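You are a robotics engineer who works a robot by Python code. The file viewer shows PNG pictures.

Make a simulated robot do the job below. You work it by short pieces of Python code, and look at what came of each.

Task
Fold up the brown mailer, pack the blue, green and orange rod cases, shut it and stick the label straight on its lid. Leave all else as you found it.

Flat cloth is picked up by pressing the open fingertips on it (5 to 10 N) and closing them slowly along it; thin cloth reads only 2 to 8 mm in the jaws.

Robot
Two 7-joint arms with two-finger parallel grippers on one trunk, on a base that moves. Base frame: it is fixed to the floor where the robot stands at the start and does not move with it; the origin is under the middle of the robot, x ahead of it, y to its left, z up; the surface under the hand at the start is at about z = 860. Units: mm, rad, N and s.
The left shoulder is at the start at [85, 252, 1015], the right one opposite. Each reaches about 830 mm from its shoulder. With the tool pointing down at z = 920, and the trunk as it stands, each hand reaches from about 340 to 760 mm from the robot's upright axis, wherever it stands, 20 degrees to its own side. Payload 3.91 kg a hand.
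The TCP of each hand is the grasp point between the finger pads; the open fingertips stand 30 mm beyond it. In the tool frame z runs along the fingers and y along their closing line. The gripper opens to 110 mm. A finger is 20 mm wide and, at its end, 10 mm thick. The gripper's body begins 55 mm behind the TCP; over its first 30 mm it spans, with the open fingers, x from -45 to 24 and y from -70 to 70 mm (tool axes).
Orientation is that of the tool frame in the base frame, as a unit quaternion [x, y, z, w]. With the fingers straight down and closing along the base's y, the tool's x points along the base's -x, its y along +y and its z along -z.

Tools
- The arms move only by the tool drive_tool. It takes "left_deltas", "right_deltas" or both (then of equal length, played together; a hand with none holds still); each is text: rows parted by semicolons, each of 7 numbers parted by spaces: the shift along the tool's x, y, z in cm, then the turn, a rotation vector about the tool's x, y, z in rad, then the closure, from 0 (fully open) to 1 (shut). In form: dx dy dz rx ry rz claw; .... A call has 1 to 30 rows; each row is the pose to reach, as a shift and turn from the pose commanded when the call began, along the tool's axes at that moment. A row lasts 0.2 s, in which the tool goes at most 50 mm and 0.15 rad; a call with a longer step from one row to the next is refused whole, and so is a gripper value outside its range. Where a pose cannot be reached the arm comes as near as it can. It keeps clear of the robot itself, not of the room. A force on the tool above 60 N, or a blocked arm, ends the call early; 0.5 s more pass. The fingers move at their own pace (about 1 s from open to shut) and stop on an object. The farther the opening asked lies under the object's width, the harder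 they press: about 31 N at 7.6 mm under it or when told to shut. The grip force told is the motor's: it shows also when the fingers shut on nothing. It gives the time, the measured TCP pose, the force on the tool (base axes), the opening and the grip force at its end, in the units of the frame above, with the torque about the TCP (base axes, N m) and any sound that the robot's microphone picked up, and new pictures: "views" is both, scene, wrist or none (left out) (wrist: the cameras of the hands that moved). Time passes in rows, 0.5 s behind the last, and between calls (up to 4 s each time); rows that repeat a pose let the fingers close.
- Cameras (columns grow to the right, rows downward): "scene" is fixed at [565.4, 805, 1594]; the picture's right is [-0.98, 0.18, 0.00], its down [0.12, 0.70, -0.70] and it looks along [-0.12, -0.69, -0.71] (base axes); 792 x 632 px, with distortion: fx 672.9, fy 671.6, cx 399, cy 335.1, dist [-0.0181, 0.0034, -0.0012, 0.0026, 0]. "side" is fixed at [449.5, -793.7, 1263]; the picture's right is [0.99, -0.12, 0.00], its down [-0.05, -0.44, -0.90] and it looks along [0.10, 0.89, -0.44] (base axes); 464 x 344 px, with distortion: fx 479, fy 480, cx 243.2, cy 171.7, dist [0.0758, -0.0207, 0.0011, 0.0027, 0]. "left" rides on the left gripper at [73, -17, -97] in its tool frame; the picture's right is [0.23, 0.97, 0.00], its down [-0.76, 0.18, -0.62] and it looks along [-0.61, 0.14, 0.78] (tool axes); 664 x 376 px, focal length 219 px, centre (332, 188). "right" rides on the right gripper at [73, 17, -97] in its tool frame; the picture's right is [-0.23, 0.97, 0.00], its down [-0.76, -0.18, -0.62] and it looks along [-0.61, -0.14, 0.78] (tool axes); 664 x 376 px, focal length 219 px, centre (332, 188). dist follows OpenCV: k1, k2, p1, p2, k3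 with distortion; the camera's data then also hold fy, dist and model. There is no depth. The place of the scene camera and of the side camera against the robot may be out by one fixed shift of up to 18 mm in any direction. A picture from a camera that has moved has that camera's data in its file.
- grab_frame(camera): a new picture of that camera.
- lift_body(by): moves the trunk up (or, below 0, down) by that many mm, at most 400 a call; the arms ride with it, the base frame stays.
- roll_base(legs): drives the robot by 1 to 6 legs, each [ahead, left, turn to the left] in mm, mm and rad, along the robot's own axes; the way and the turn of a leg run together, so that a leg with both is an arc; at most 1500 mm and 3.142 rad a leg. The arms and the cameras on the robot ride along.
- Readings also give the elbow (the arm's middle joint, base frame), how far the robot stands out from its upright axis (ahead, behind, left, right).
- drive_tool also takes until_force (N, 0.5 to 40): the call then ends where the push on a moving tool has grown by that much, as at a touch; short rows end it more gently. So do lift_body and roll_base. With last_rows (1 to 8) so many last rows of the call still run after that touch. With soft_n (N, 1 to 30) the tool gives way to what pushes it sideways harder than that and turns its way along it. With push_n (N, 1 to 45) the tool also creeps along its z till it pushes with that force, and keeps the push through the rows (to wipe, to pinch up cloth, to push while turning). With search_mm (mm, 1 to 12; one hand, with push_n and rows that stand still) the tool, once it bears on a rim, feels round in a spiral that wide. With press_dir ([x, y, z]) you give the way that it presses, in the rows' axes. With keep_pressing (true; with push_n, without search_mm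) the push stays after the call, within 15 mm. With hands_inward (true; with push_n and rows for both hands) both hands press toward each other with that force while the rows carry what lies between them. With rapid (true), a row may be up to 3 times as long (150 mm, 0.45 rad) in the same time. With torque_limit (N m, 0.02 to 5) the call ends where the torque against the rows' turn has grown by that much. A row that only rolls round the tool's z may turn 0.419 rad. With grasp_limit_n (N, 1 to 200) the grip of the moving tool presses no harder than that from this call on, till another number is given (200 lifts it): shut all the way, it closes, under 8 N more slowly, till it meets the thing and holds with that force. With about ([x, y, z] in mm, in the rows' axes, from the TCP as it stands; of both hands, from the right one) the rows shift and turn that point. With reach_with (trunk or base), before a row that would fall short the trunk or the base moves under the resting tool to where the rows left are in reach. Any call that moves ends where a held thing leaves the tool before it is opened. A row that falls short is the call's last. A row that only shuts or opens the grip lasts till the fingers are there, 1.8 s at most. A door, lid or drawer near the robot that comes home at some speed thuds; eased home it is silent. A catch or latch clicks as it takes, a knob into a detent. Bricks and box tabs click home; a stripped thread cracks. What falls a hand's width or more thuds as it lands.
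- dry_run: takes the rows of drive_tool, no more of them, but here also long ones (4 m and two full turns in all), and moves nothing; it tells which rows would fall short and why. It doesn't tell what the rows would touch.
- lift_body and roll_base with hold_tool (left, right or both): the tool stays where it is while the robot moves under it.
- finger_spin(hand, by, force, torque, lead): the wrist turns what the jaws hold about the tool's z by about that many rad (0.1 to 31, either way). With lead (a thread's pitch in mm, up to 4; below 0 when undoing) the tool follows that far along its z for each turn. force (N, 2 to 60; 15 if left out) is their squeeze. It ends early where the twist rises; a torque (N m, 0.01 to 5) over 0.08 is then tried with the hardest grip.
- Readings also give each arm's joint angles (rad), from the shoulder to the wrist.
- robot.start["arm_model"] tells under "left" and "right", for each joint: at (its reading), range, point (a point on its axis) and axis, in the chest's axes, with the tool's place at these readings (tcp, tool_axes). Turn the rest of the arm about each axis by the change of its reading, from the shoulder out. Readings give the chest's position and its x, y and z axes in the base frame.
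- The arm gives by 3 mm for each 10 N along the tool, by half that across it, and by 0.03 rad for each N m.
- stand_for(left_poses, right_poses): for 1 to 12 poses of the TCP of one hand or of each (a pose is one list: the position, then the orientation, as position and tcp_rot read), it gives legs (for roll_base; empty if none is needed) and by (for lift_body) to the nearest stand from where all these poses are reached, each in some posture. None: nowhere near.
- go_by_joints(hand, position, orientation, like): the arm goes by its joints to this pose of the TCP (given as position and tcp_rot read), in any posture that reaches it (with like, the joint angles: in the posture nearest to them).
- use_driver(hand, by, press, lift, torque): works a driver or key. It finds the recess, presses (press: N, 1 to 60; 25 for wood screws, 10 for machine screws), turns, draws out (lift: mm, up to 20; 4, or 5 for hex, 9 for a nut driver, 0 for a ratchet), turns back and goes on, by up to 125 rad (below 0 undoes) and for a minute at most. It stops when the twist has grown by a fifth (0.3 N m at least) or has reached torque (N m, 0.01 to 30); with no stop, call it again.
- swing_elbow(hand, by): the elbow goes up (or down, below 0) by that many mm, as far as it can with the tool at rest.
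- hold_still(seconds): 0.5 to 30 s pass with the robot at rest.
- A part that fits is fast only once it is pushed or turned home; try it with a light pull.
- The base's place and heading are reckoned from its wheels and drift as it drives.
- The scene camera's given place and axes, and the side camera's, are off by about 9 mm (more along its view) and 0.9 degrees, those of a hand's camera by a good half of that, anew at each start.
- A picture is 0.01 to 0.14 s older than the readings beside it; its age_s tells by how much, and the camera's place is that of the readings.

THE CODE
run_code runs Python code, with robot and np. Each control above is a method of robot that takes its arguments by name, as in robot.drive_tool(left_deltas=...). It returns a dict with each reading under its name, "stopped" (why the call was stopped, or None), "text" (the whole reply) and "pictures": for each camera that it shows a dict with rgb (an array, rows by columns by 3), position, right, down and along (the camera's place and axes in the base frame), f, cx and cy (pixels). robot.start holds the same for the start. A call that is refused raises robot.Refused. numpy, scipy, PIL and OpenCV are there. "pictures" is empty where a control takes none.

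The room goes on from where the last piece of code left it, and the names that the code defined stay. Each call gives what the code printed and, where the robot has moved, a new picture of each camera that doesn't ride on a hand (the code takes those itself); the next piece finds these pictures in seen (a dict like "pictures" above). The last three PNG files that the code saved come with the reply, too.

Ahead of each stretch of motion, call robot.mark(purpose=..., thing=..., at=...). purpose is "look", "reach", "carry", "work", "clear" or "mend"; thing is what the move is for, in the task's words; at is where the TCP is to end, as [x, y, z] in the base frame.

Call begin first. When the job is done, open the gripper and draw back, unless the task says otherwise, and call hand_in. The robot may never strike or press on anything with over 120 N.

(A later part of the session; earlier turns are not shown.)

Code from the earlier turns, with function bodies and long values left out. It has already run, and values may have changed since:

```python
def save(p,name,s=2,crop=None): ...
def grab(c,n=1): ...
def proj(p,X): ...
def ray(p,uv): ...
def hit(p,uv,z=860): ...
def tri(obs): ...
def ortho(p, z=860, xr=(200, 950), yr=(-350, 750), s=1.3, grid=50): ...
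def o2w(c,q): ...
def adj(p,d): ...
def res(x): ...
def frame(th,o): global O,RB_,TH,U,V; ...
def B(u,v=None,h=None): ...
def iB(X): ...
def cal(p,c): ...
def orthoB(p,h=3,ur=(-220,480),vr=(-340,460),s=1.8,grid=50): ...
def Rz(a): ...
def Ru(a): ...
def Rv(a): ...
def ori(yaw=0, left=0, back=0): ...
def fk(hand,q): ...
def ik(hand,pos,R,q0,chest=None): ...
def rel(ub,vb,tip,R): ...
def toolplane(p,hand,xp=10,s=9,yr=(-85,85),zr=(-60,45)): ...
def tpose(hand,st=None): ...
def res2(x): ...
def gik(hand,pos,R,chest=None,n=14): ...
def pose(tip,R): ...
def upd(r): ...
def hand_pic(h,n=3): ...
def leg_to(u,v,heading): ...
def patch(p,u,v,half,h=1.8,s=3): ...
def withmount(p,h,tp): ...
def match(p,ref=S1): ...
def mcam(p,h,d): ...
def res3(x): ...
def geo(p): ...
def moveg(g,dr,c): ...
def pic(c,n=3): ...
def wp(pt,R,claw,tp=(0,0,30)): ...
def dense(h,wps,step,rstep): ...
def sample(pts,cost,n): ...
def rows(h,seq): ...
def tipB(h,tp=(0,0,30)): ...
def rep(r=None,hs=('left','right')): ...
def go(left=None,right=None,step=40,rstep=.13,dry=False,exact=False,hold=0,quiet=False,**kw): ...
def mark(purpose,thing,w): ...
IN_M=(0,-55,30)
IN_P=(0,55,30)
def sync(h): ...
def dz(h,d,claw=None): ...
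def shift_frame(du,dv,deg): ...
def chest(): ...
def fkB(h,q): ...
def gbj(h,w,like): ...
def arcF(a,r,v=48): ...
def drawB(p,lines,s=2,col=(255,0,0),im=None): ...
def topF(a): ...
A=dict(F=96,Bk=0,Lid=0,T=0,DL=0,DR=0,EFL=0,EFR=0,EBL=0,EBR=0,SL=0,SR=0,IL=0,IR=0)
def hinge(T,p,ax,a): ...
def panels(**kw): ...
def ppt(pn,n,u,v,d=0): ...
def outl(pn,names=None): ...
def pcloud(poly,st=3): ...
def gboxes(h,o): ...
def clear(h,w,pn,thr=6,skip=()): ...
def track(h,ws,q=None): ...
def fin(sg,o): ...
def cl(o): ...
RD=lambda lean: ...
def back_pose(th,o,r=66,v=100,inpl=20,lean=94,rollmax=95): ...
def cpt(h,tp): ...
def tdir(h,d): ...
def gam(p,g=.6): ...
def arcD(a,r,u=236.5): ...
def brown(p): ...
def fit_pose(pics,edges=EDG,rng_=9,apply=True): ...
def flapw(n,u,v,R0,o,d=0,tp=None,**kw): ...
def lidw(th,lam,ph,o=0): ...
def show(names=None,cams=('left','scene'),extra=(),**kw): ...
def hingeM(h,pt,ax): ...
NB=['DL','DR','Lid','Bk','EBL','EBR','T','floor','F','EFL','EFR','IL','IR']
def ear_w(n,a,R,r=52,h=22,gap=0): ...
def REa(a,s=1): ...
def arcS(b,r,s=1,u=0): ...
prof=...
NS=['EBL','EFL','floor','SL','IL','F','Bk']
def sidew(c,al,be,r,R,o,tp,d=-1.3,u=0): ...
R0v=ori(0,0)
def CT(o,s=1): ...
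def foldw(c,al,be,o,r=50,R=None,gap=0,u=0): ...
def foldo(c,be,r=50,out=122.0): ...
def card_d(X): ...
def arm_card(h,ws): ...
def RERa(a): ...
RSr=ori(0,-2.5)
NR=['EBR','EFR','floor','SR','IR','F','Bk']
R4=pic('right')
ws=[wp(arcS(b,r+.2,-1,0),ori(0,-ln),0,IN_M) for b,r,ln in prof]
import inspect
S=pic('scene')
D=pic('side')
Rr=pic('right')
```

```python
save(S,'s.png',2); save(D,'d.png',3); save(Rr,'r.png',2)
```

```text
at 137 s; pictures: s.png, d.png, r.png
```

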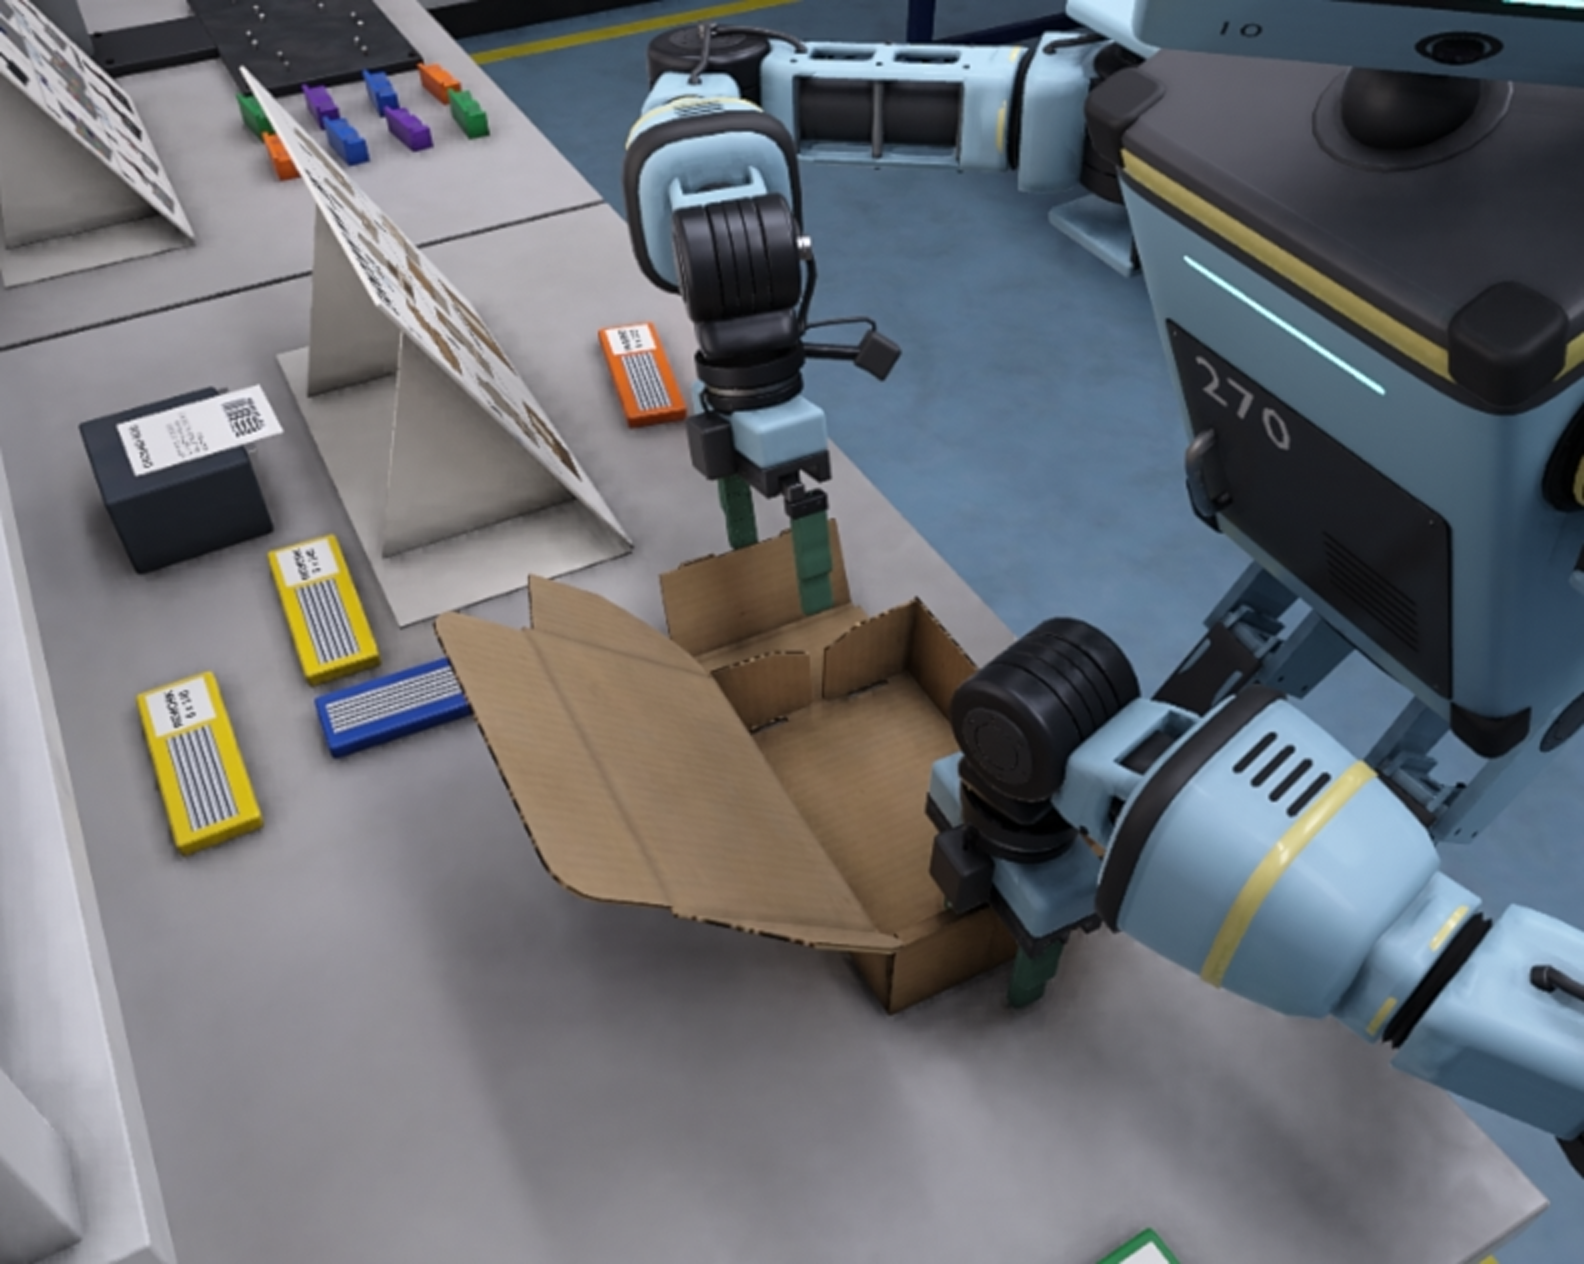

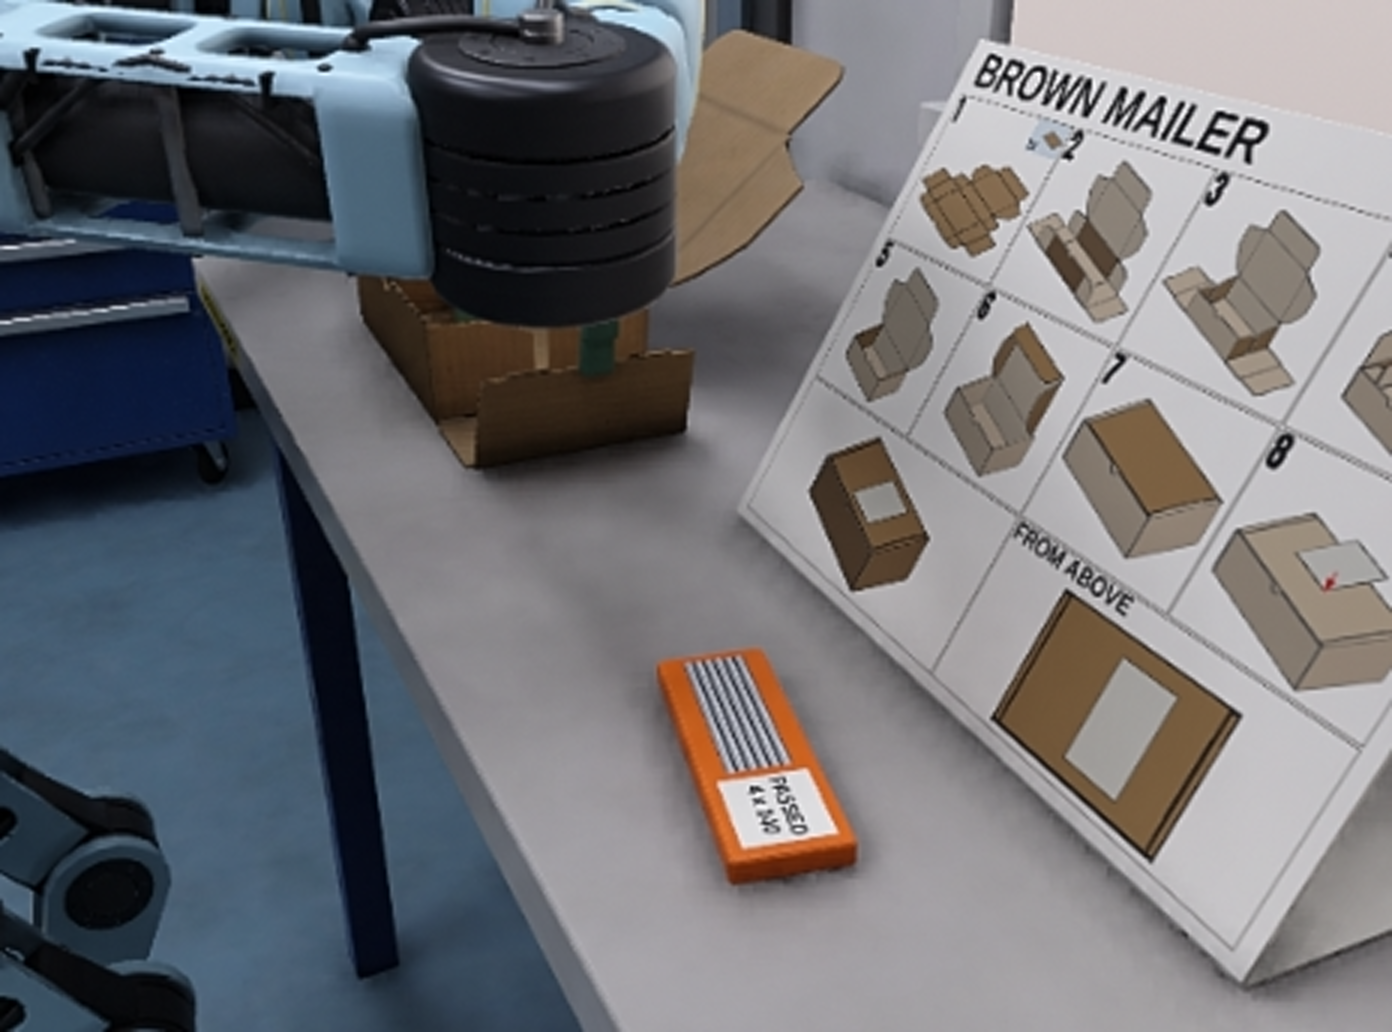

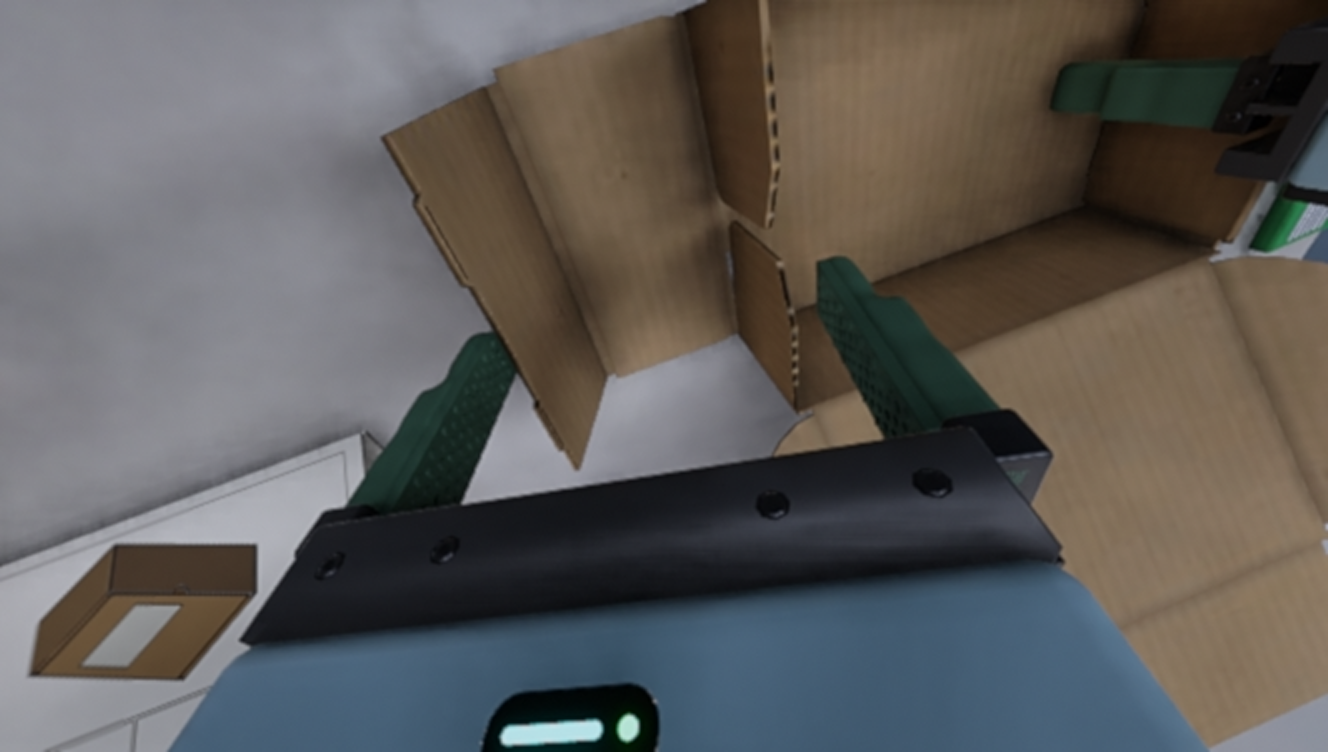

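```python
R17=ori(0,-17)
ws=[wp(arcS(b,r,-1),R17,0,IN_M) for b,r in((78,66.5),(88,67),(97,67),(105,67))]
print([iB(w[0]).round(1) for w in ws])
pn=panels(SR=0,IR=100)
for w in ws: print(clear('right',w,pn,skip=('IR',)))
w1=wp((0,-180,84),R17,0,IN_M)
w2=wp((0,-262,84),R17,cl(40),CT(40,-1))
print(iB(w2[0]).round(1),list(track('right',ws+[w1,w2])))
print(arm_card('right',ws+[w1,w2]))
mark('work','right side wall of the mailer',ws[-1])
r=go(right=ws,step=9)
show(NR,cams=('right',),SR=0,IR=105)
```

```text
[array([   0. , -166.5,  109.6]), array([   0. , -155. ,  111.5]), array([  -0. , -144.5,  111.1]), array([   0. , -135.3,  109.3])]
[]
[]
[]
[]
[   0.  -293.   101.7] [(array([ 1.81,  0.76, -1.26,  2.07, -1.57,  1.5 , -1.83]), np.float64(0.0), array([-106., -505.,  229.])), (array([ 1.77,  0.71, -1.21,  2.06, -1.59,  1.53, -1.8 ]), np.float64(0.0), array([-100., -493.,  219.])), (array([ 1.77,  0.68, -1.21,  2.05, -1.6 ,  1.54, -1.78]), np.float64(0.0), array([ -94., -484.,  217.])), (array([ 1.77,  0.66, -1.23,  2.04, -1.61,  1.53, -1.77]), np.float64(0.0), array([ -90., -477.,  217.])), (array([ 1.81,  0.65, -1.2 ,  2.04, -1.57,  1.56, -1.76]), np.float64(0.0), array([ -87., -476.,  226.])), (array([ 1.54,  1.07, -0.96,  2.1 , -1.52,  1.58, -2.14]), np.float64(0.0), array([-192., -578.,  207.]))]
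[(163, 140, 0), (169, 141, 0), (175, 139, 0), (180, 138, 0), (187, 145, 0), (128, 142, 0)]
  > right joints allow a turn about the tool's z of: [4.712, -1.222]
right tip [   1.6 -125.2   84.6] F [1.  2.1 9.2] T [-0.36  0.    0.08] open 107.9 0.0 err [1.6 1.7 4.1] 0.6 q [ 1.97  0.68 -1.45  2.04 -1.52  1.39 -1.77] elb [ -84. -479.  265.]
at 139 s; pictures: scene, side, right.png
```

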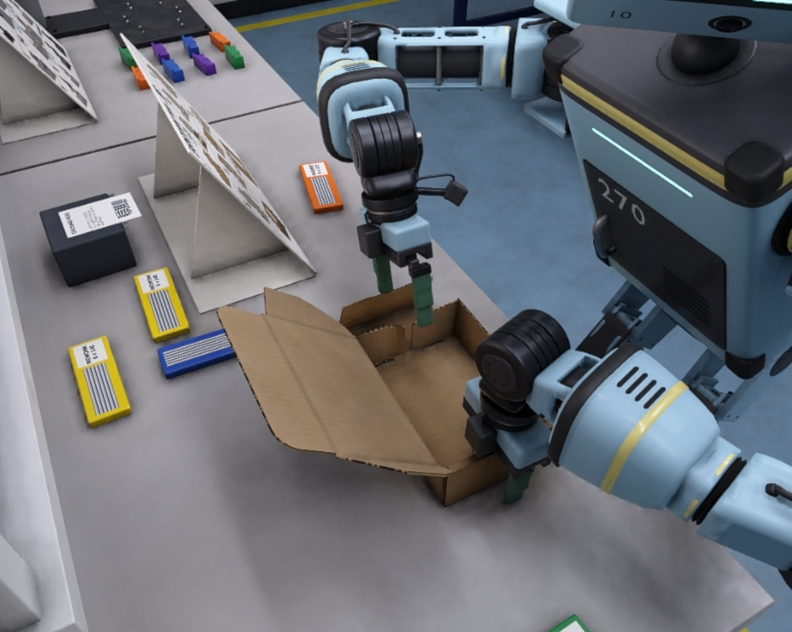

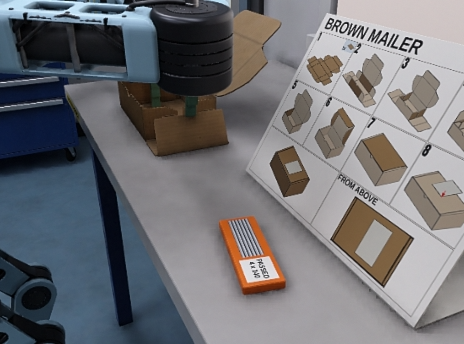

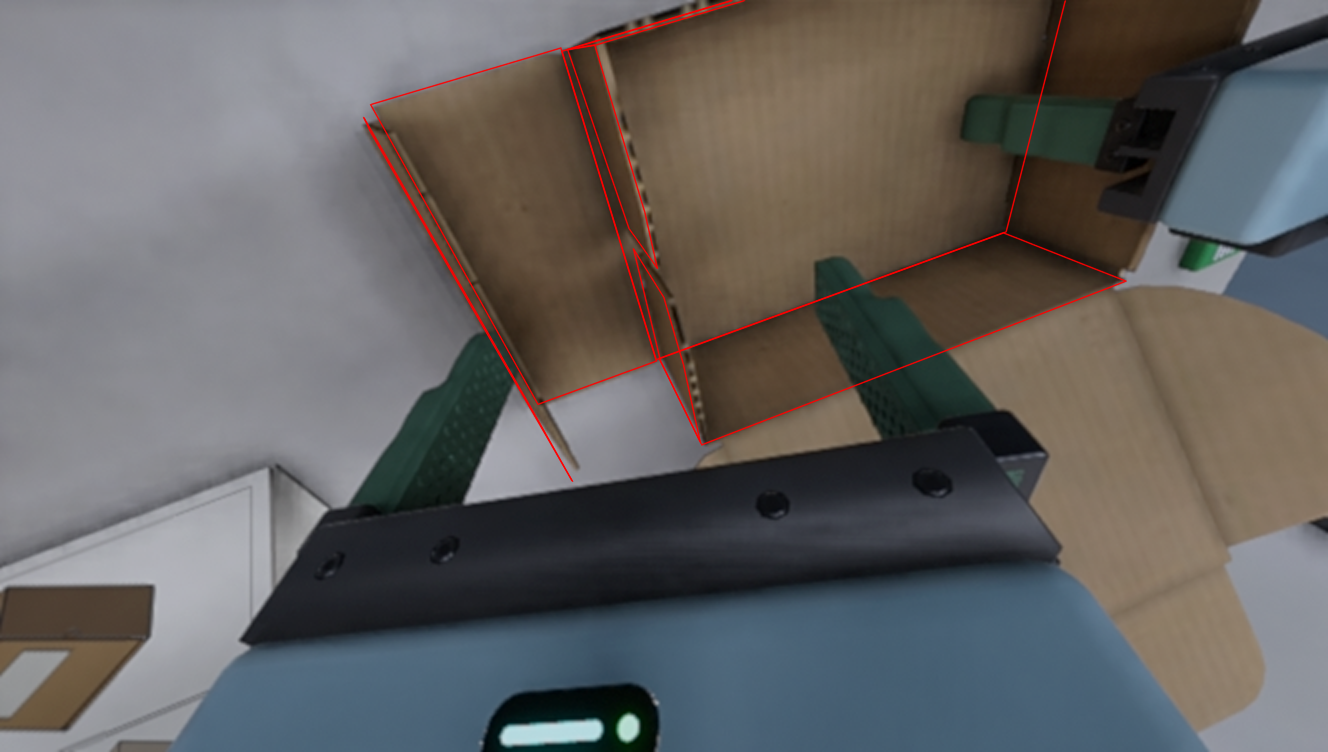

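```python
w1=wp((0,-184,82),R17,0,IN_M)
w15=wp((0,-230,82),R17,cl(75),fin(-1,75))
w2=wp((0,-262,86),R17,cl(40),CT(40,-1))
mark('reach','right side wall of the mailer',w2)
r=go(right=[w1,w15,w2],step=22)
show(NR,cams=('right','scene'),SR=0,IR=50)
```

```text
> right joints allow a turn about the tool's z of: [5.061, -0.698]
right tip [   3.4 -284.8   77.1] F [0.4 0.1 0. ] T [-0.03  0.04  0.02] open 39.5 0.2 err [ 3.3 -0.8  2. ] 0.4 q [ 1.93  1.13 -1.4   2.09 -1.41  1.4  -2.17] elb [-192. -589.  261.]
at 141 s; pictures: scene, side, right.png, scene.png
```

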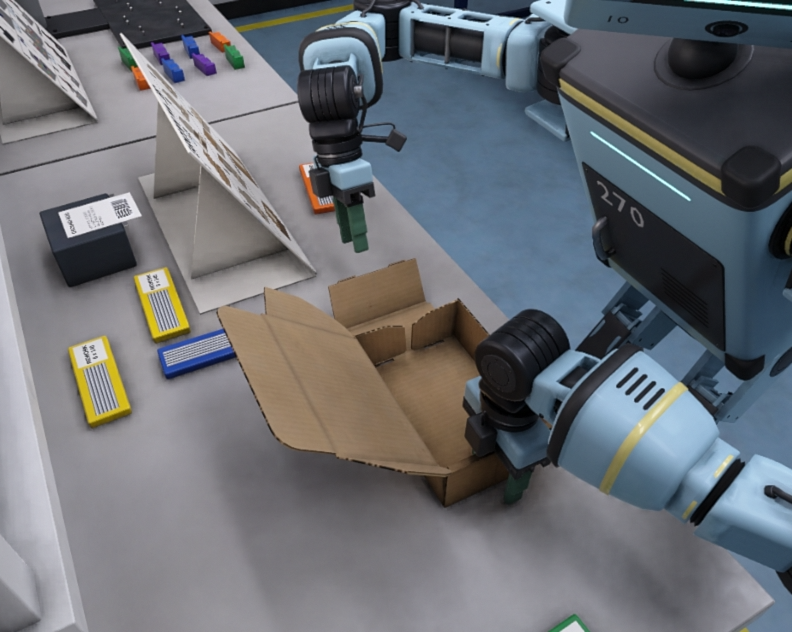

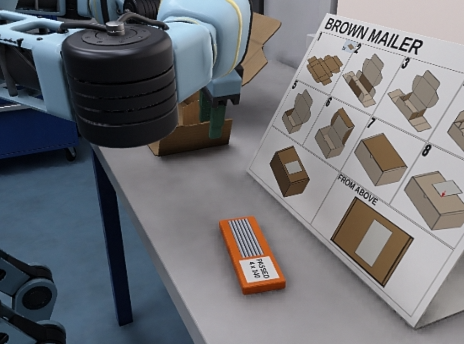

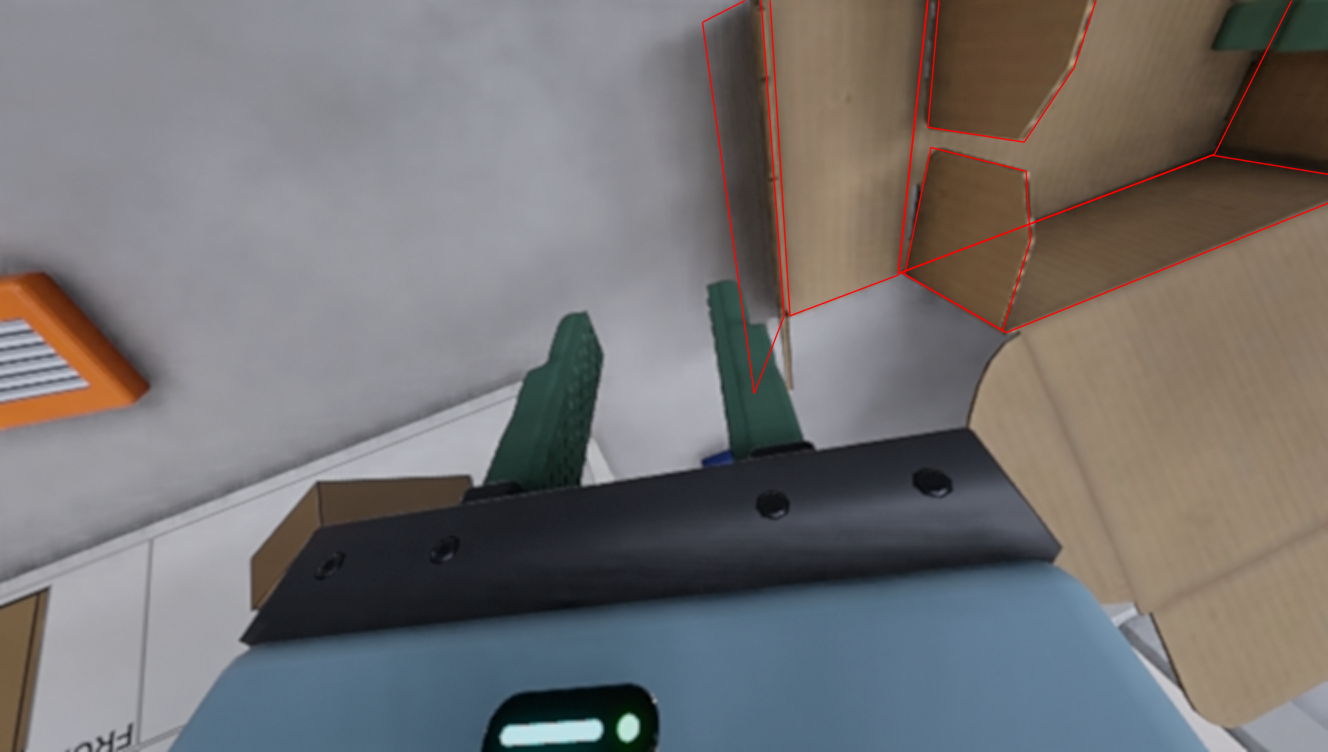

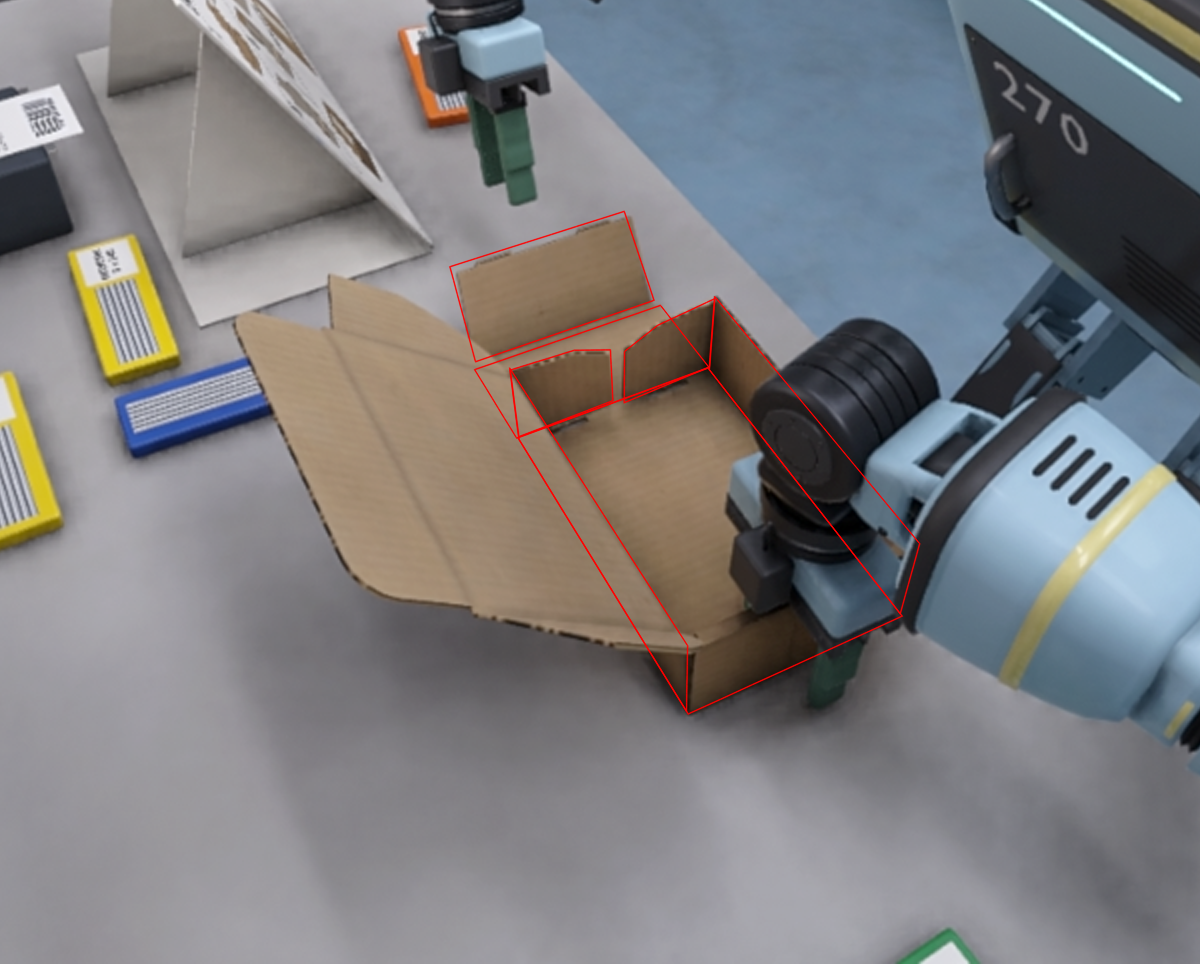

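```python
A['IR']=64
print(np.round(R0v,2), np.round(ori(0,0),2))
seq=[(0,64,40,-24,16,50),(0,64,40,-24,6,46),(0,82,40,-22,0,46),(5,94,40,-18,0,46),(20,96,42,-13,0,46),(35,96,46,-9,0,46),(50,96,52,-5,0,46),(65,95,58,-2,0,47),(78,93,62,0,0,48),(89,91,62,0,0,50)]
ws=[]
for al,be,o,ln,gap,r_ in seq:
    w=foldw('R',al,be,o,r_,ori(0,ln),gap);ws.append(w)
    pn=panels(SR=al,IR=be)
    print(al,be,iB(w[0]+w[1]@np.array(CT(o,-1))).round(1),clear('right',w,pn,thr=4))
print(arm_card('right',ws))
go(right=ws,step=14,dry=True)
```

```text
[[-1.  0.  0.]
 [ 0.  1.  0.]
 [ 0.  0. -1.]] [[-1.  0.  0.]
 [ 0.  1.  0.]
 [ 0.  0. -1.]]
0 64 [   0.  -240.6   39.1] []
0 64 [   0.  -229.9   39.9] [('r+', 'IR', 1)]
0 82 [  -0.  -210.8   49.3] [('f+', 'IR', 0), ('r+', 'IR', 3)]
5 94 [  -0.  -196.1   58.2] [('f+', 'IR', 0)]
20 96 [   0.  -177.1   75.5] [('f+', 'IR', 0)]
35 96 [   0.  -155.9   87.8] [('f+', 'IR', 0)]
50 96 [   0.  -132.2   94.1] [('f+', 'IR', 1)]
65 95 [  -0.  -107.2   95.1] [('f+', 'IR', 1)]
78 93 [  0.  -85.8  91.6] [('f+', 'IR', 2)]
89 91 [  0.  -67.4  85.2] [('f+', 'IR', 2)]
[(100, 120, 0), (100, 117, 0), (108, 119, 0), (121, 122, 0), (145, 130, 0), (168, 141, 0), (192, 144, 0), (214, 144, 0), (232, 144, 0), (244, 143, 0)]
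18 rows every row is in reach
at 141 s; pictures: scene, side
```

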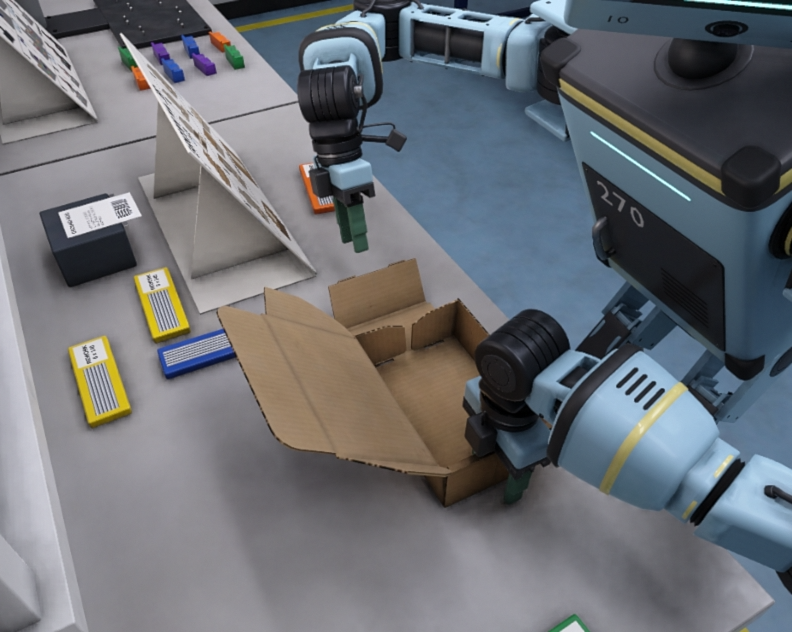

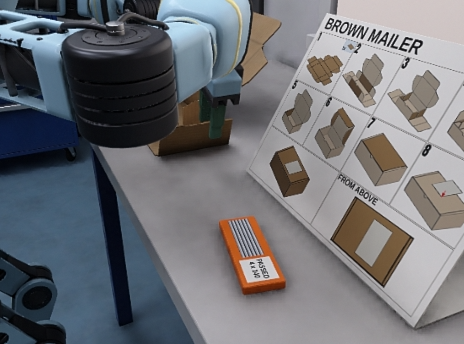

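```python
mark('work','right side wall of the mailer',ws[-1])
r=go(right=ws,step=11)
rep(None,('left',))
show(NR,cams=('right','scene'),SR=89,IR=91)
```

```text
> right joints allow a turn about the tool's z of: [5.061, -1.222]
right tip [   0.5 -103.2   81.1] F [ 0.6 -0.4 -1.1] T [ 0.04 -0.    0.  ] open 61.7 0.1 err [ 0.6 -0.3 -0.1] 0.3 q [ 2.06  0.43 -1.52  1.9  -1.53  1.61 -1.64] elb [ -49. -405.  288.]
left tip [  0.4 112.    1.3] F [-2.5  2.2 21.1] T [-0.65  0.11 -0.12] open 61.7 0.0 err [1.5 0.4 8.3] 1.8 q [ 1.8   0.7  -1.47  2.01 -1.75  1.59 -1.88] elb [-119.  399.  219.]
at 146 s; pictures: scene, side, right.png, scene.png
```

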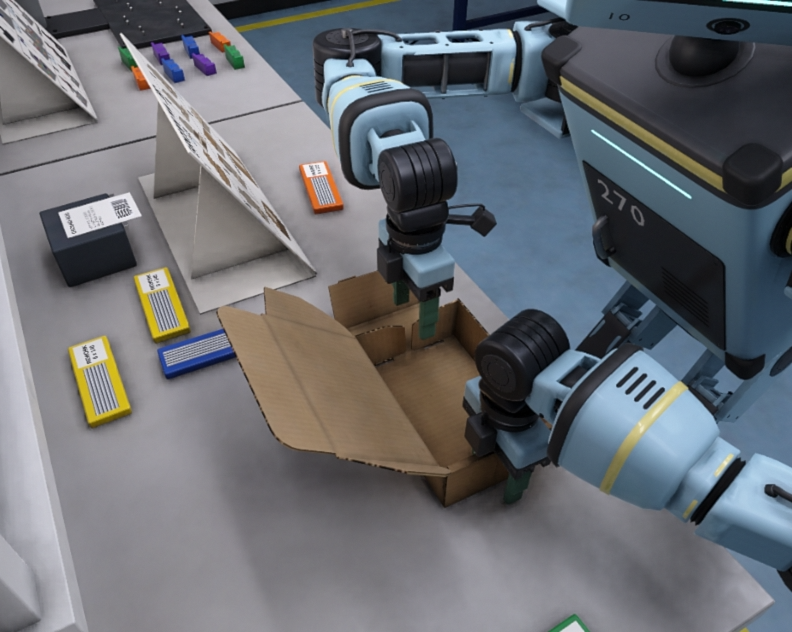

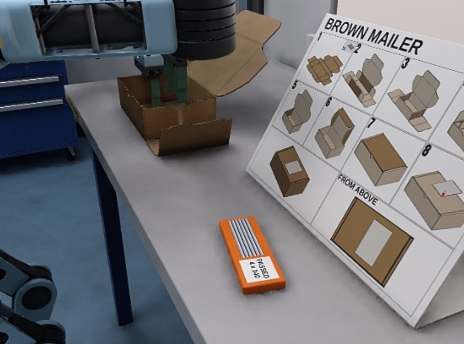

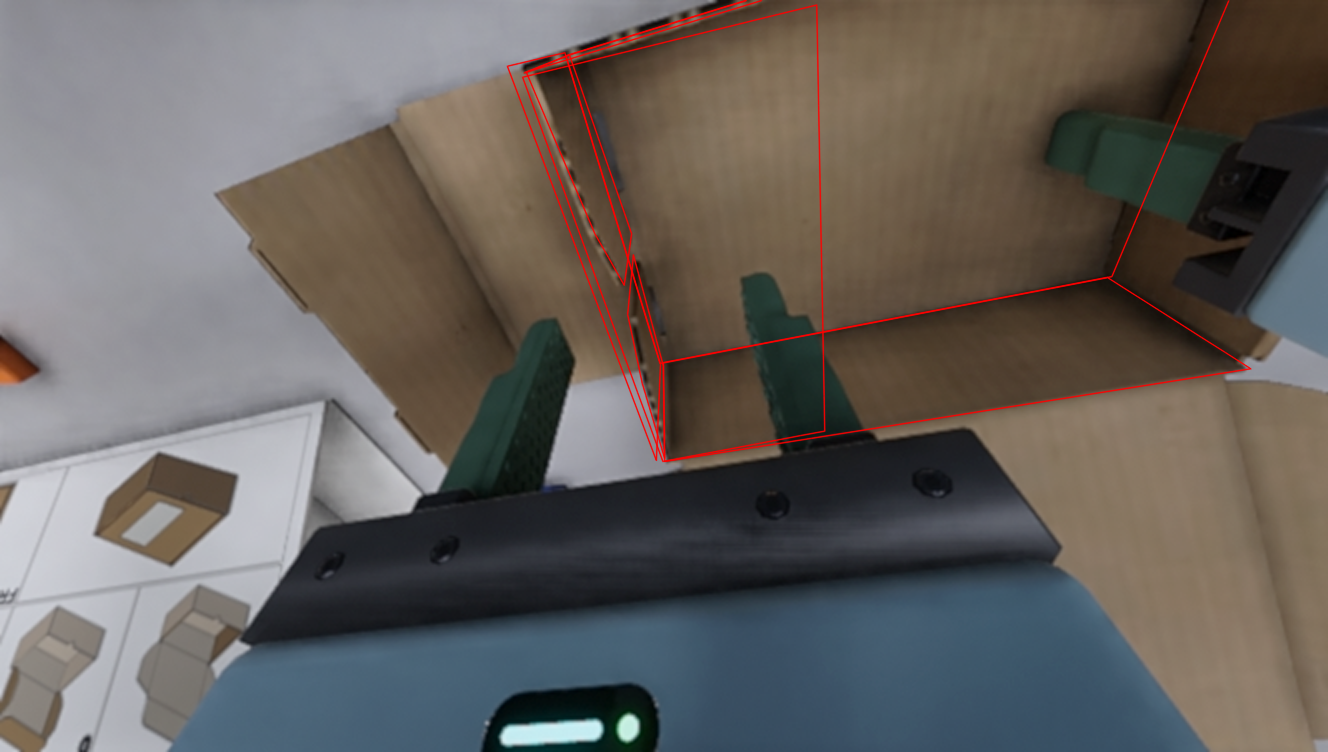

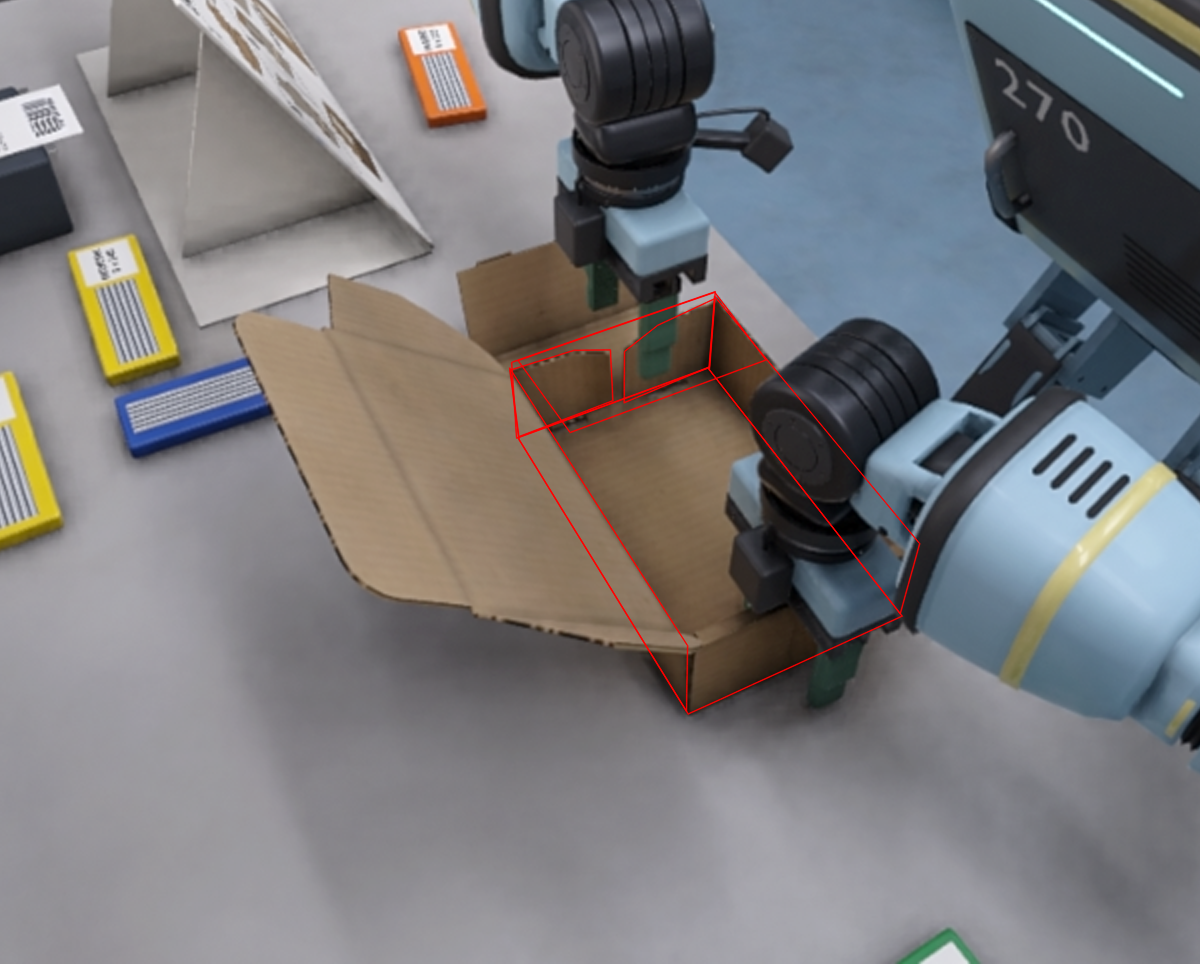

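```python
pr=pic('right');ps=pic('scene');pd=pic('side')
# corners of inner panel end seen in pictures
c1=tri([(pr,(217/2,193/2)),(ps,((200+632)/2,(300+230)/2))]) if False else None
for be in (70,78,86):
    pn=panels(SR=2,IR=be)
    print(be,[np.round(np.array(proj(pr,B(ppt(pn,'IR',u,-271))))*2) for u in(-71,)],[np.round(np.array(proj(ps,B(ppt(pn,'IR',u,-271))))*2-[200,300]) for u in(71,)])
show(NR,cams=('right','scene','side'),SR=2,IR=80)
```

```text
70 [array([206., 185.])] [array([460., 269.])]
78 [array([226., 180.])] [array([466., 274.])]
86 [array([253., 172.])] [array([471., 281.])]
at 146 s; pictures: right.png, scene.png, side.png
```

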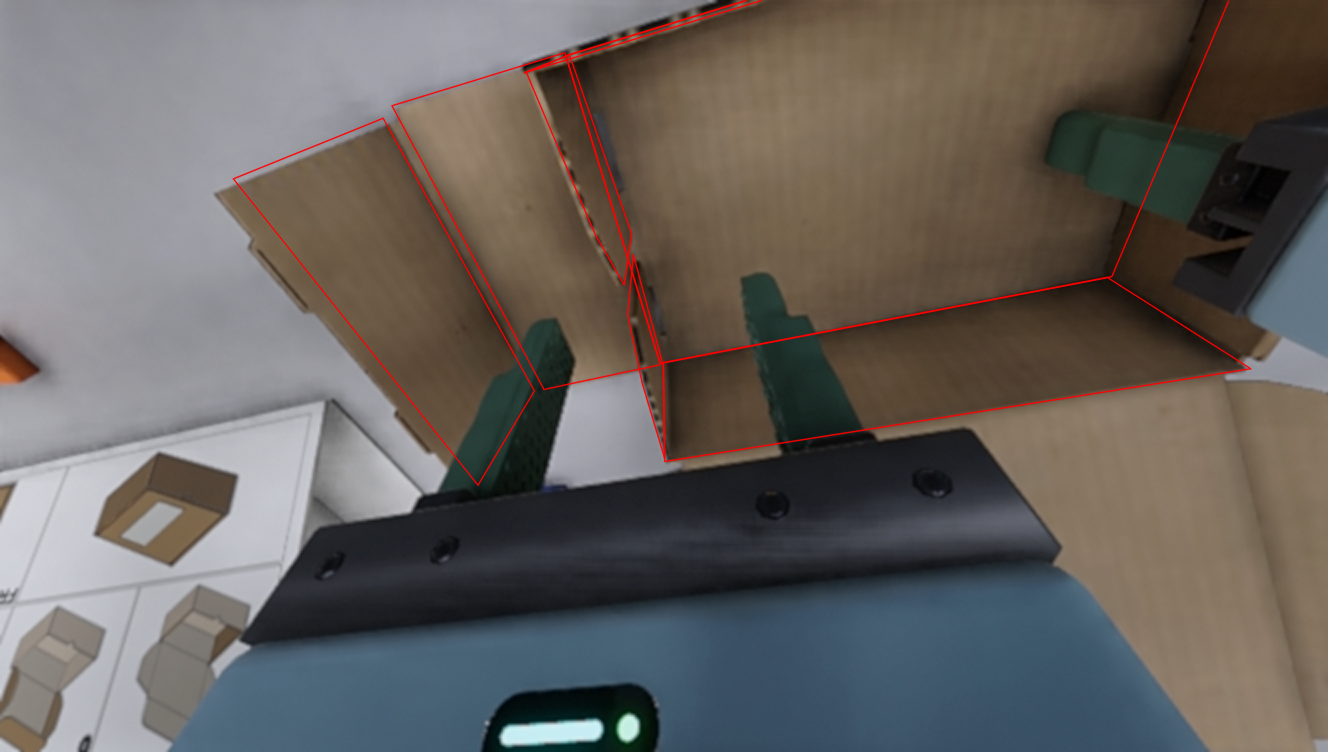

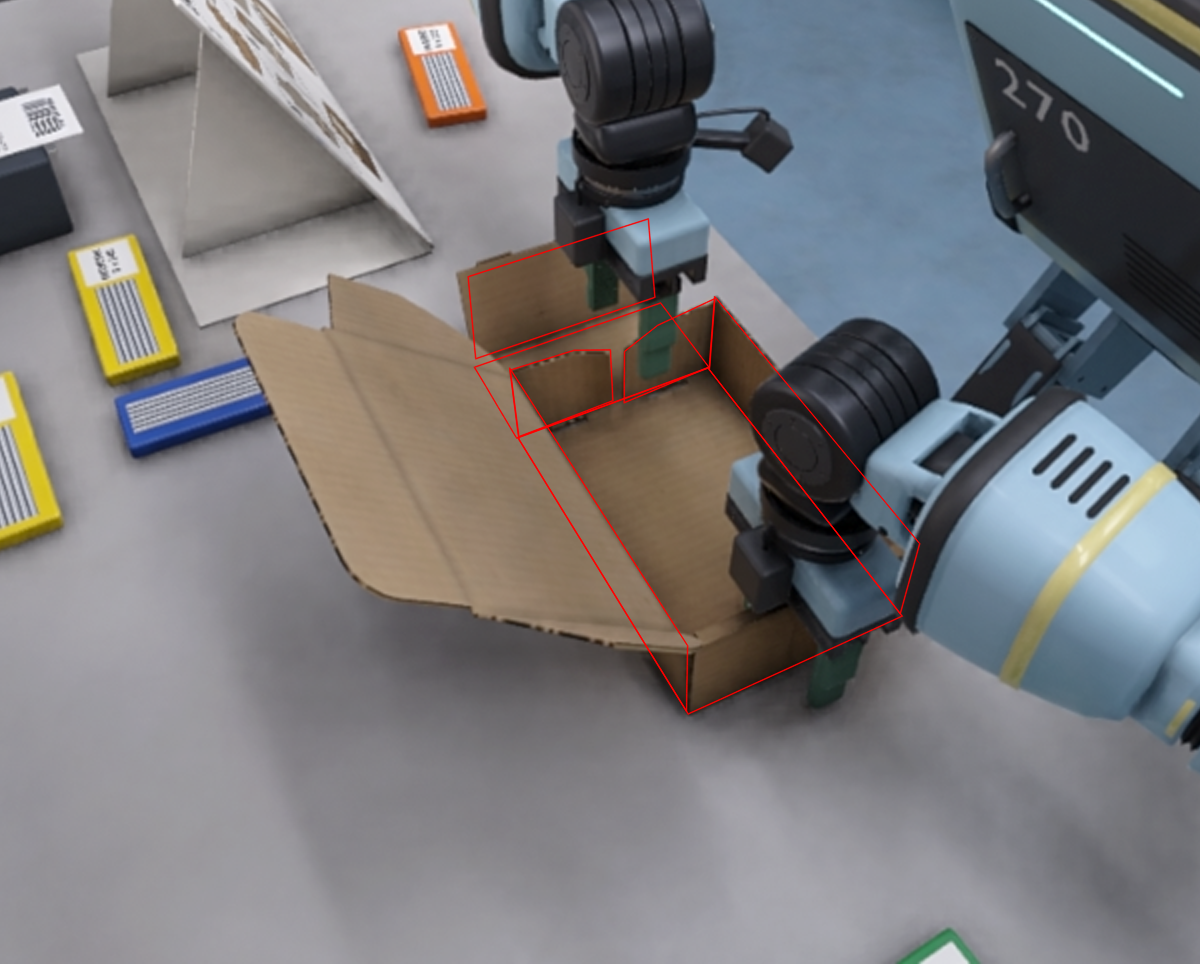

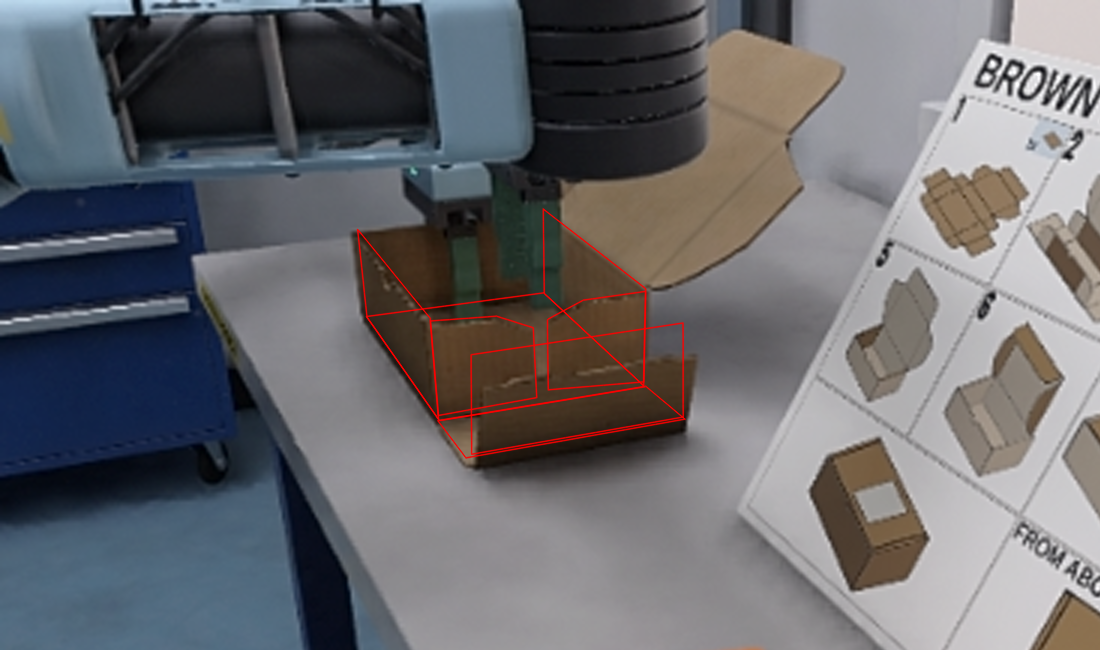

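```python
A['IR']=67;A['SR']=0
M90=panels(SR=0,IR=90)['IR'][0][:3,:3];RP=M90.T@ori(0,0)
def pinw(al,be,r,o): return flapw('IR',0,-(199.5+r),RP,o,SR=al,IR=be)
wa=[wp((0,-170,90),ori(0,-12),cl(50)),pinw(0,67,88,40),pinw(0,67,42,36)]
pn=panels()
for w in wa: print(iB(w[0]).round(1),clear('right',w,pn,thr=6))
mark('mend','right side wall of the mailer',wa[-1])
r=go(right=wa,step=24)
show(NR,cams=('right',))
```

```text
[   0.  -176.2  119.3] []
[   0.  -244.7  112.7] []
[   0.  -226.7   70.3] []
  > right joints allow a turn about the tool's z of: [5.061, -0.873]
right tip [   1.9 -215.5   44.4] F [-0.   0.3  0.2] T [ 0.03  0.01 -0.01] open 35.8 0.0 err [ 2.  -0.6  1.7] 0.3 q [ 1.84  1.01 -1.43  2.1  -1.49  1.24 -2.06] elb [-161. -564.  242.]
at 148 s; pictures: scene, side, right.png
```

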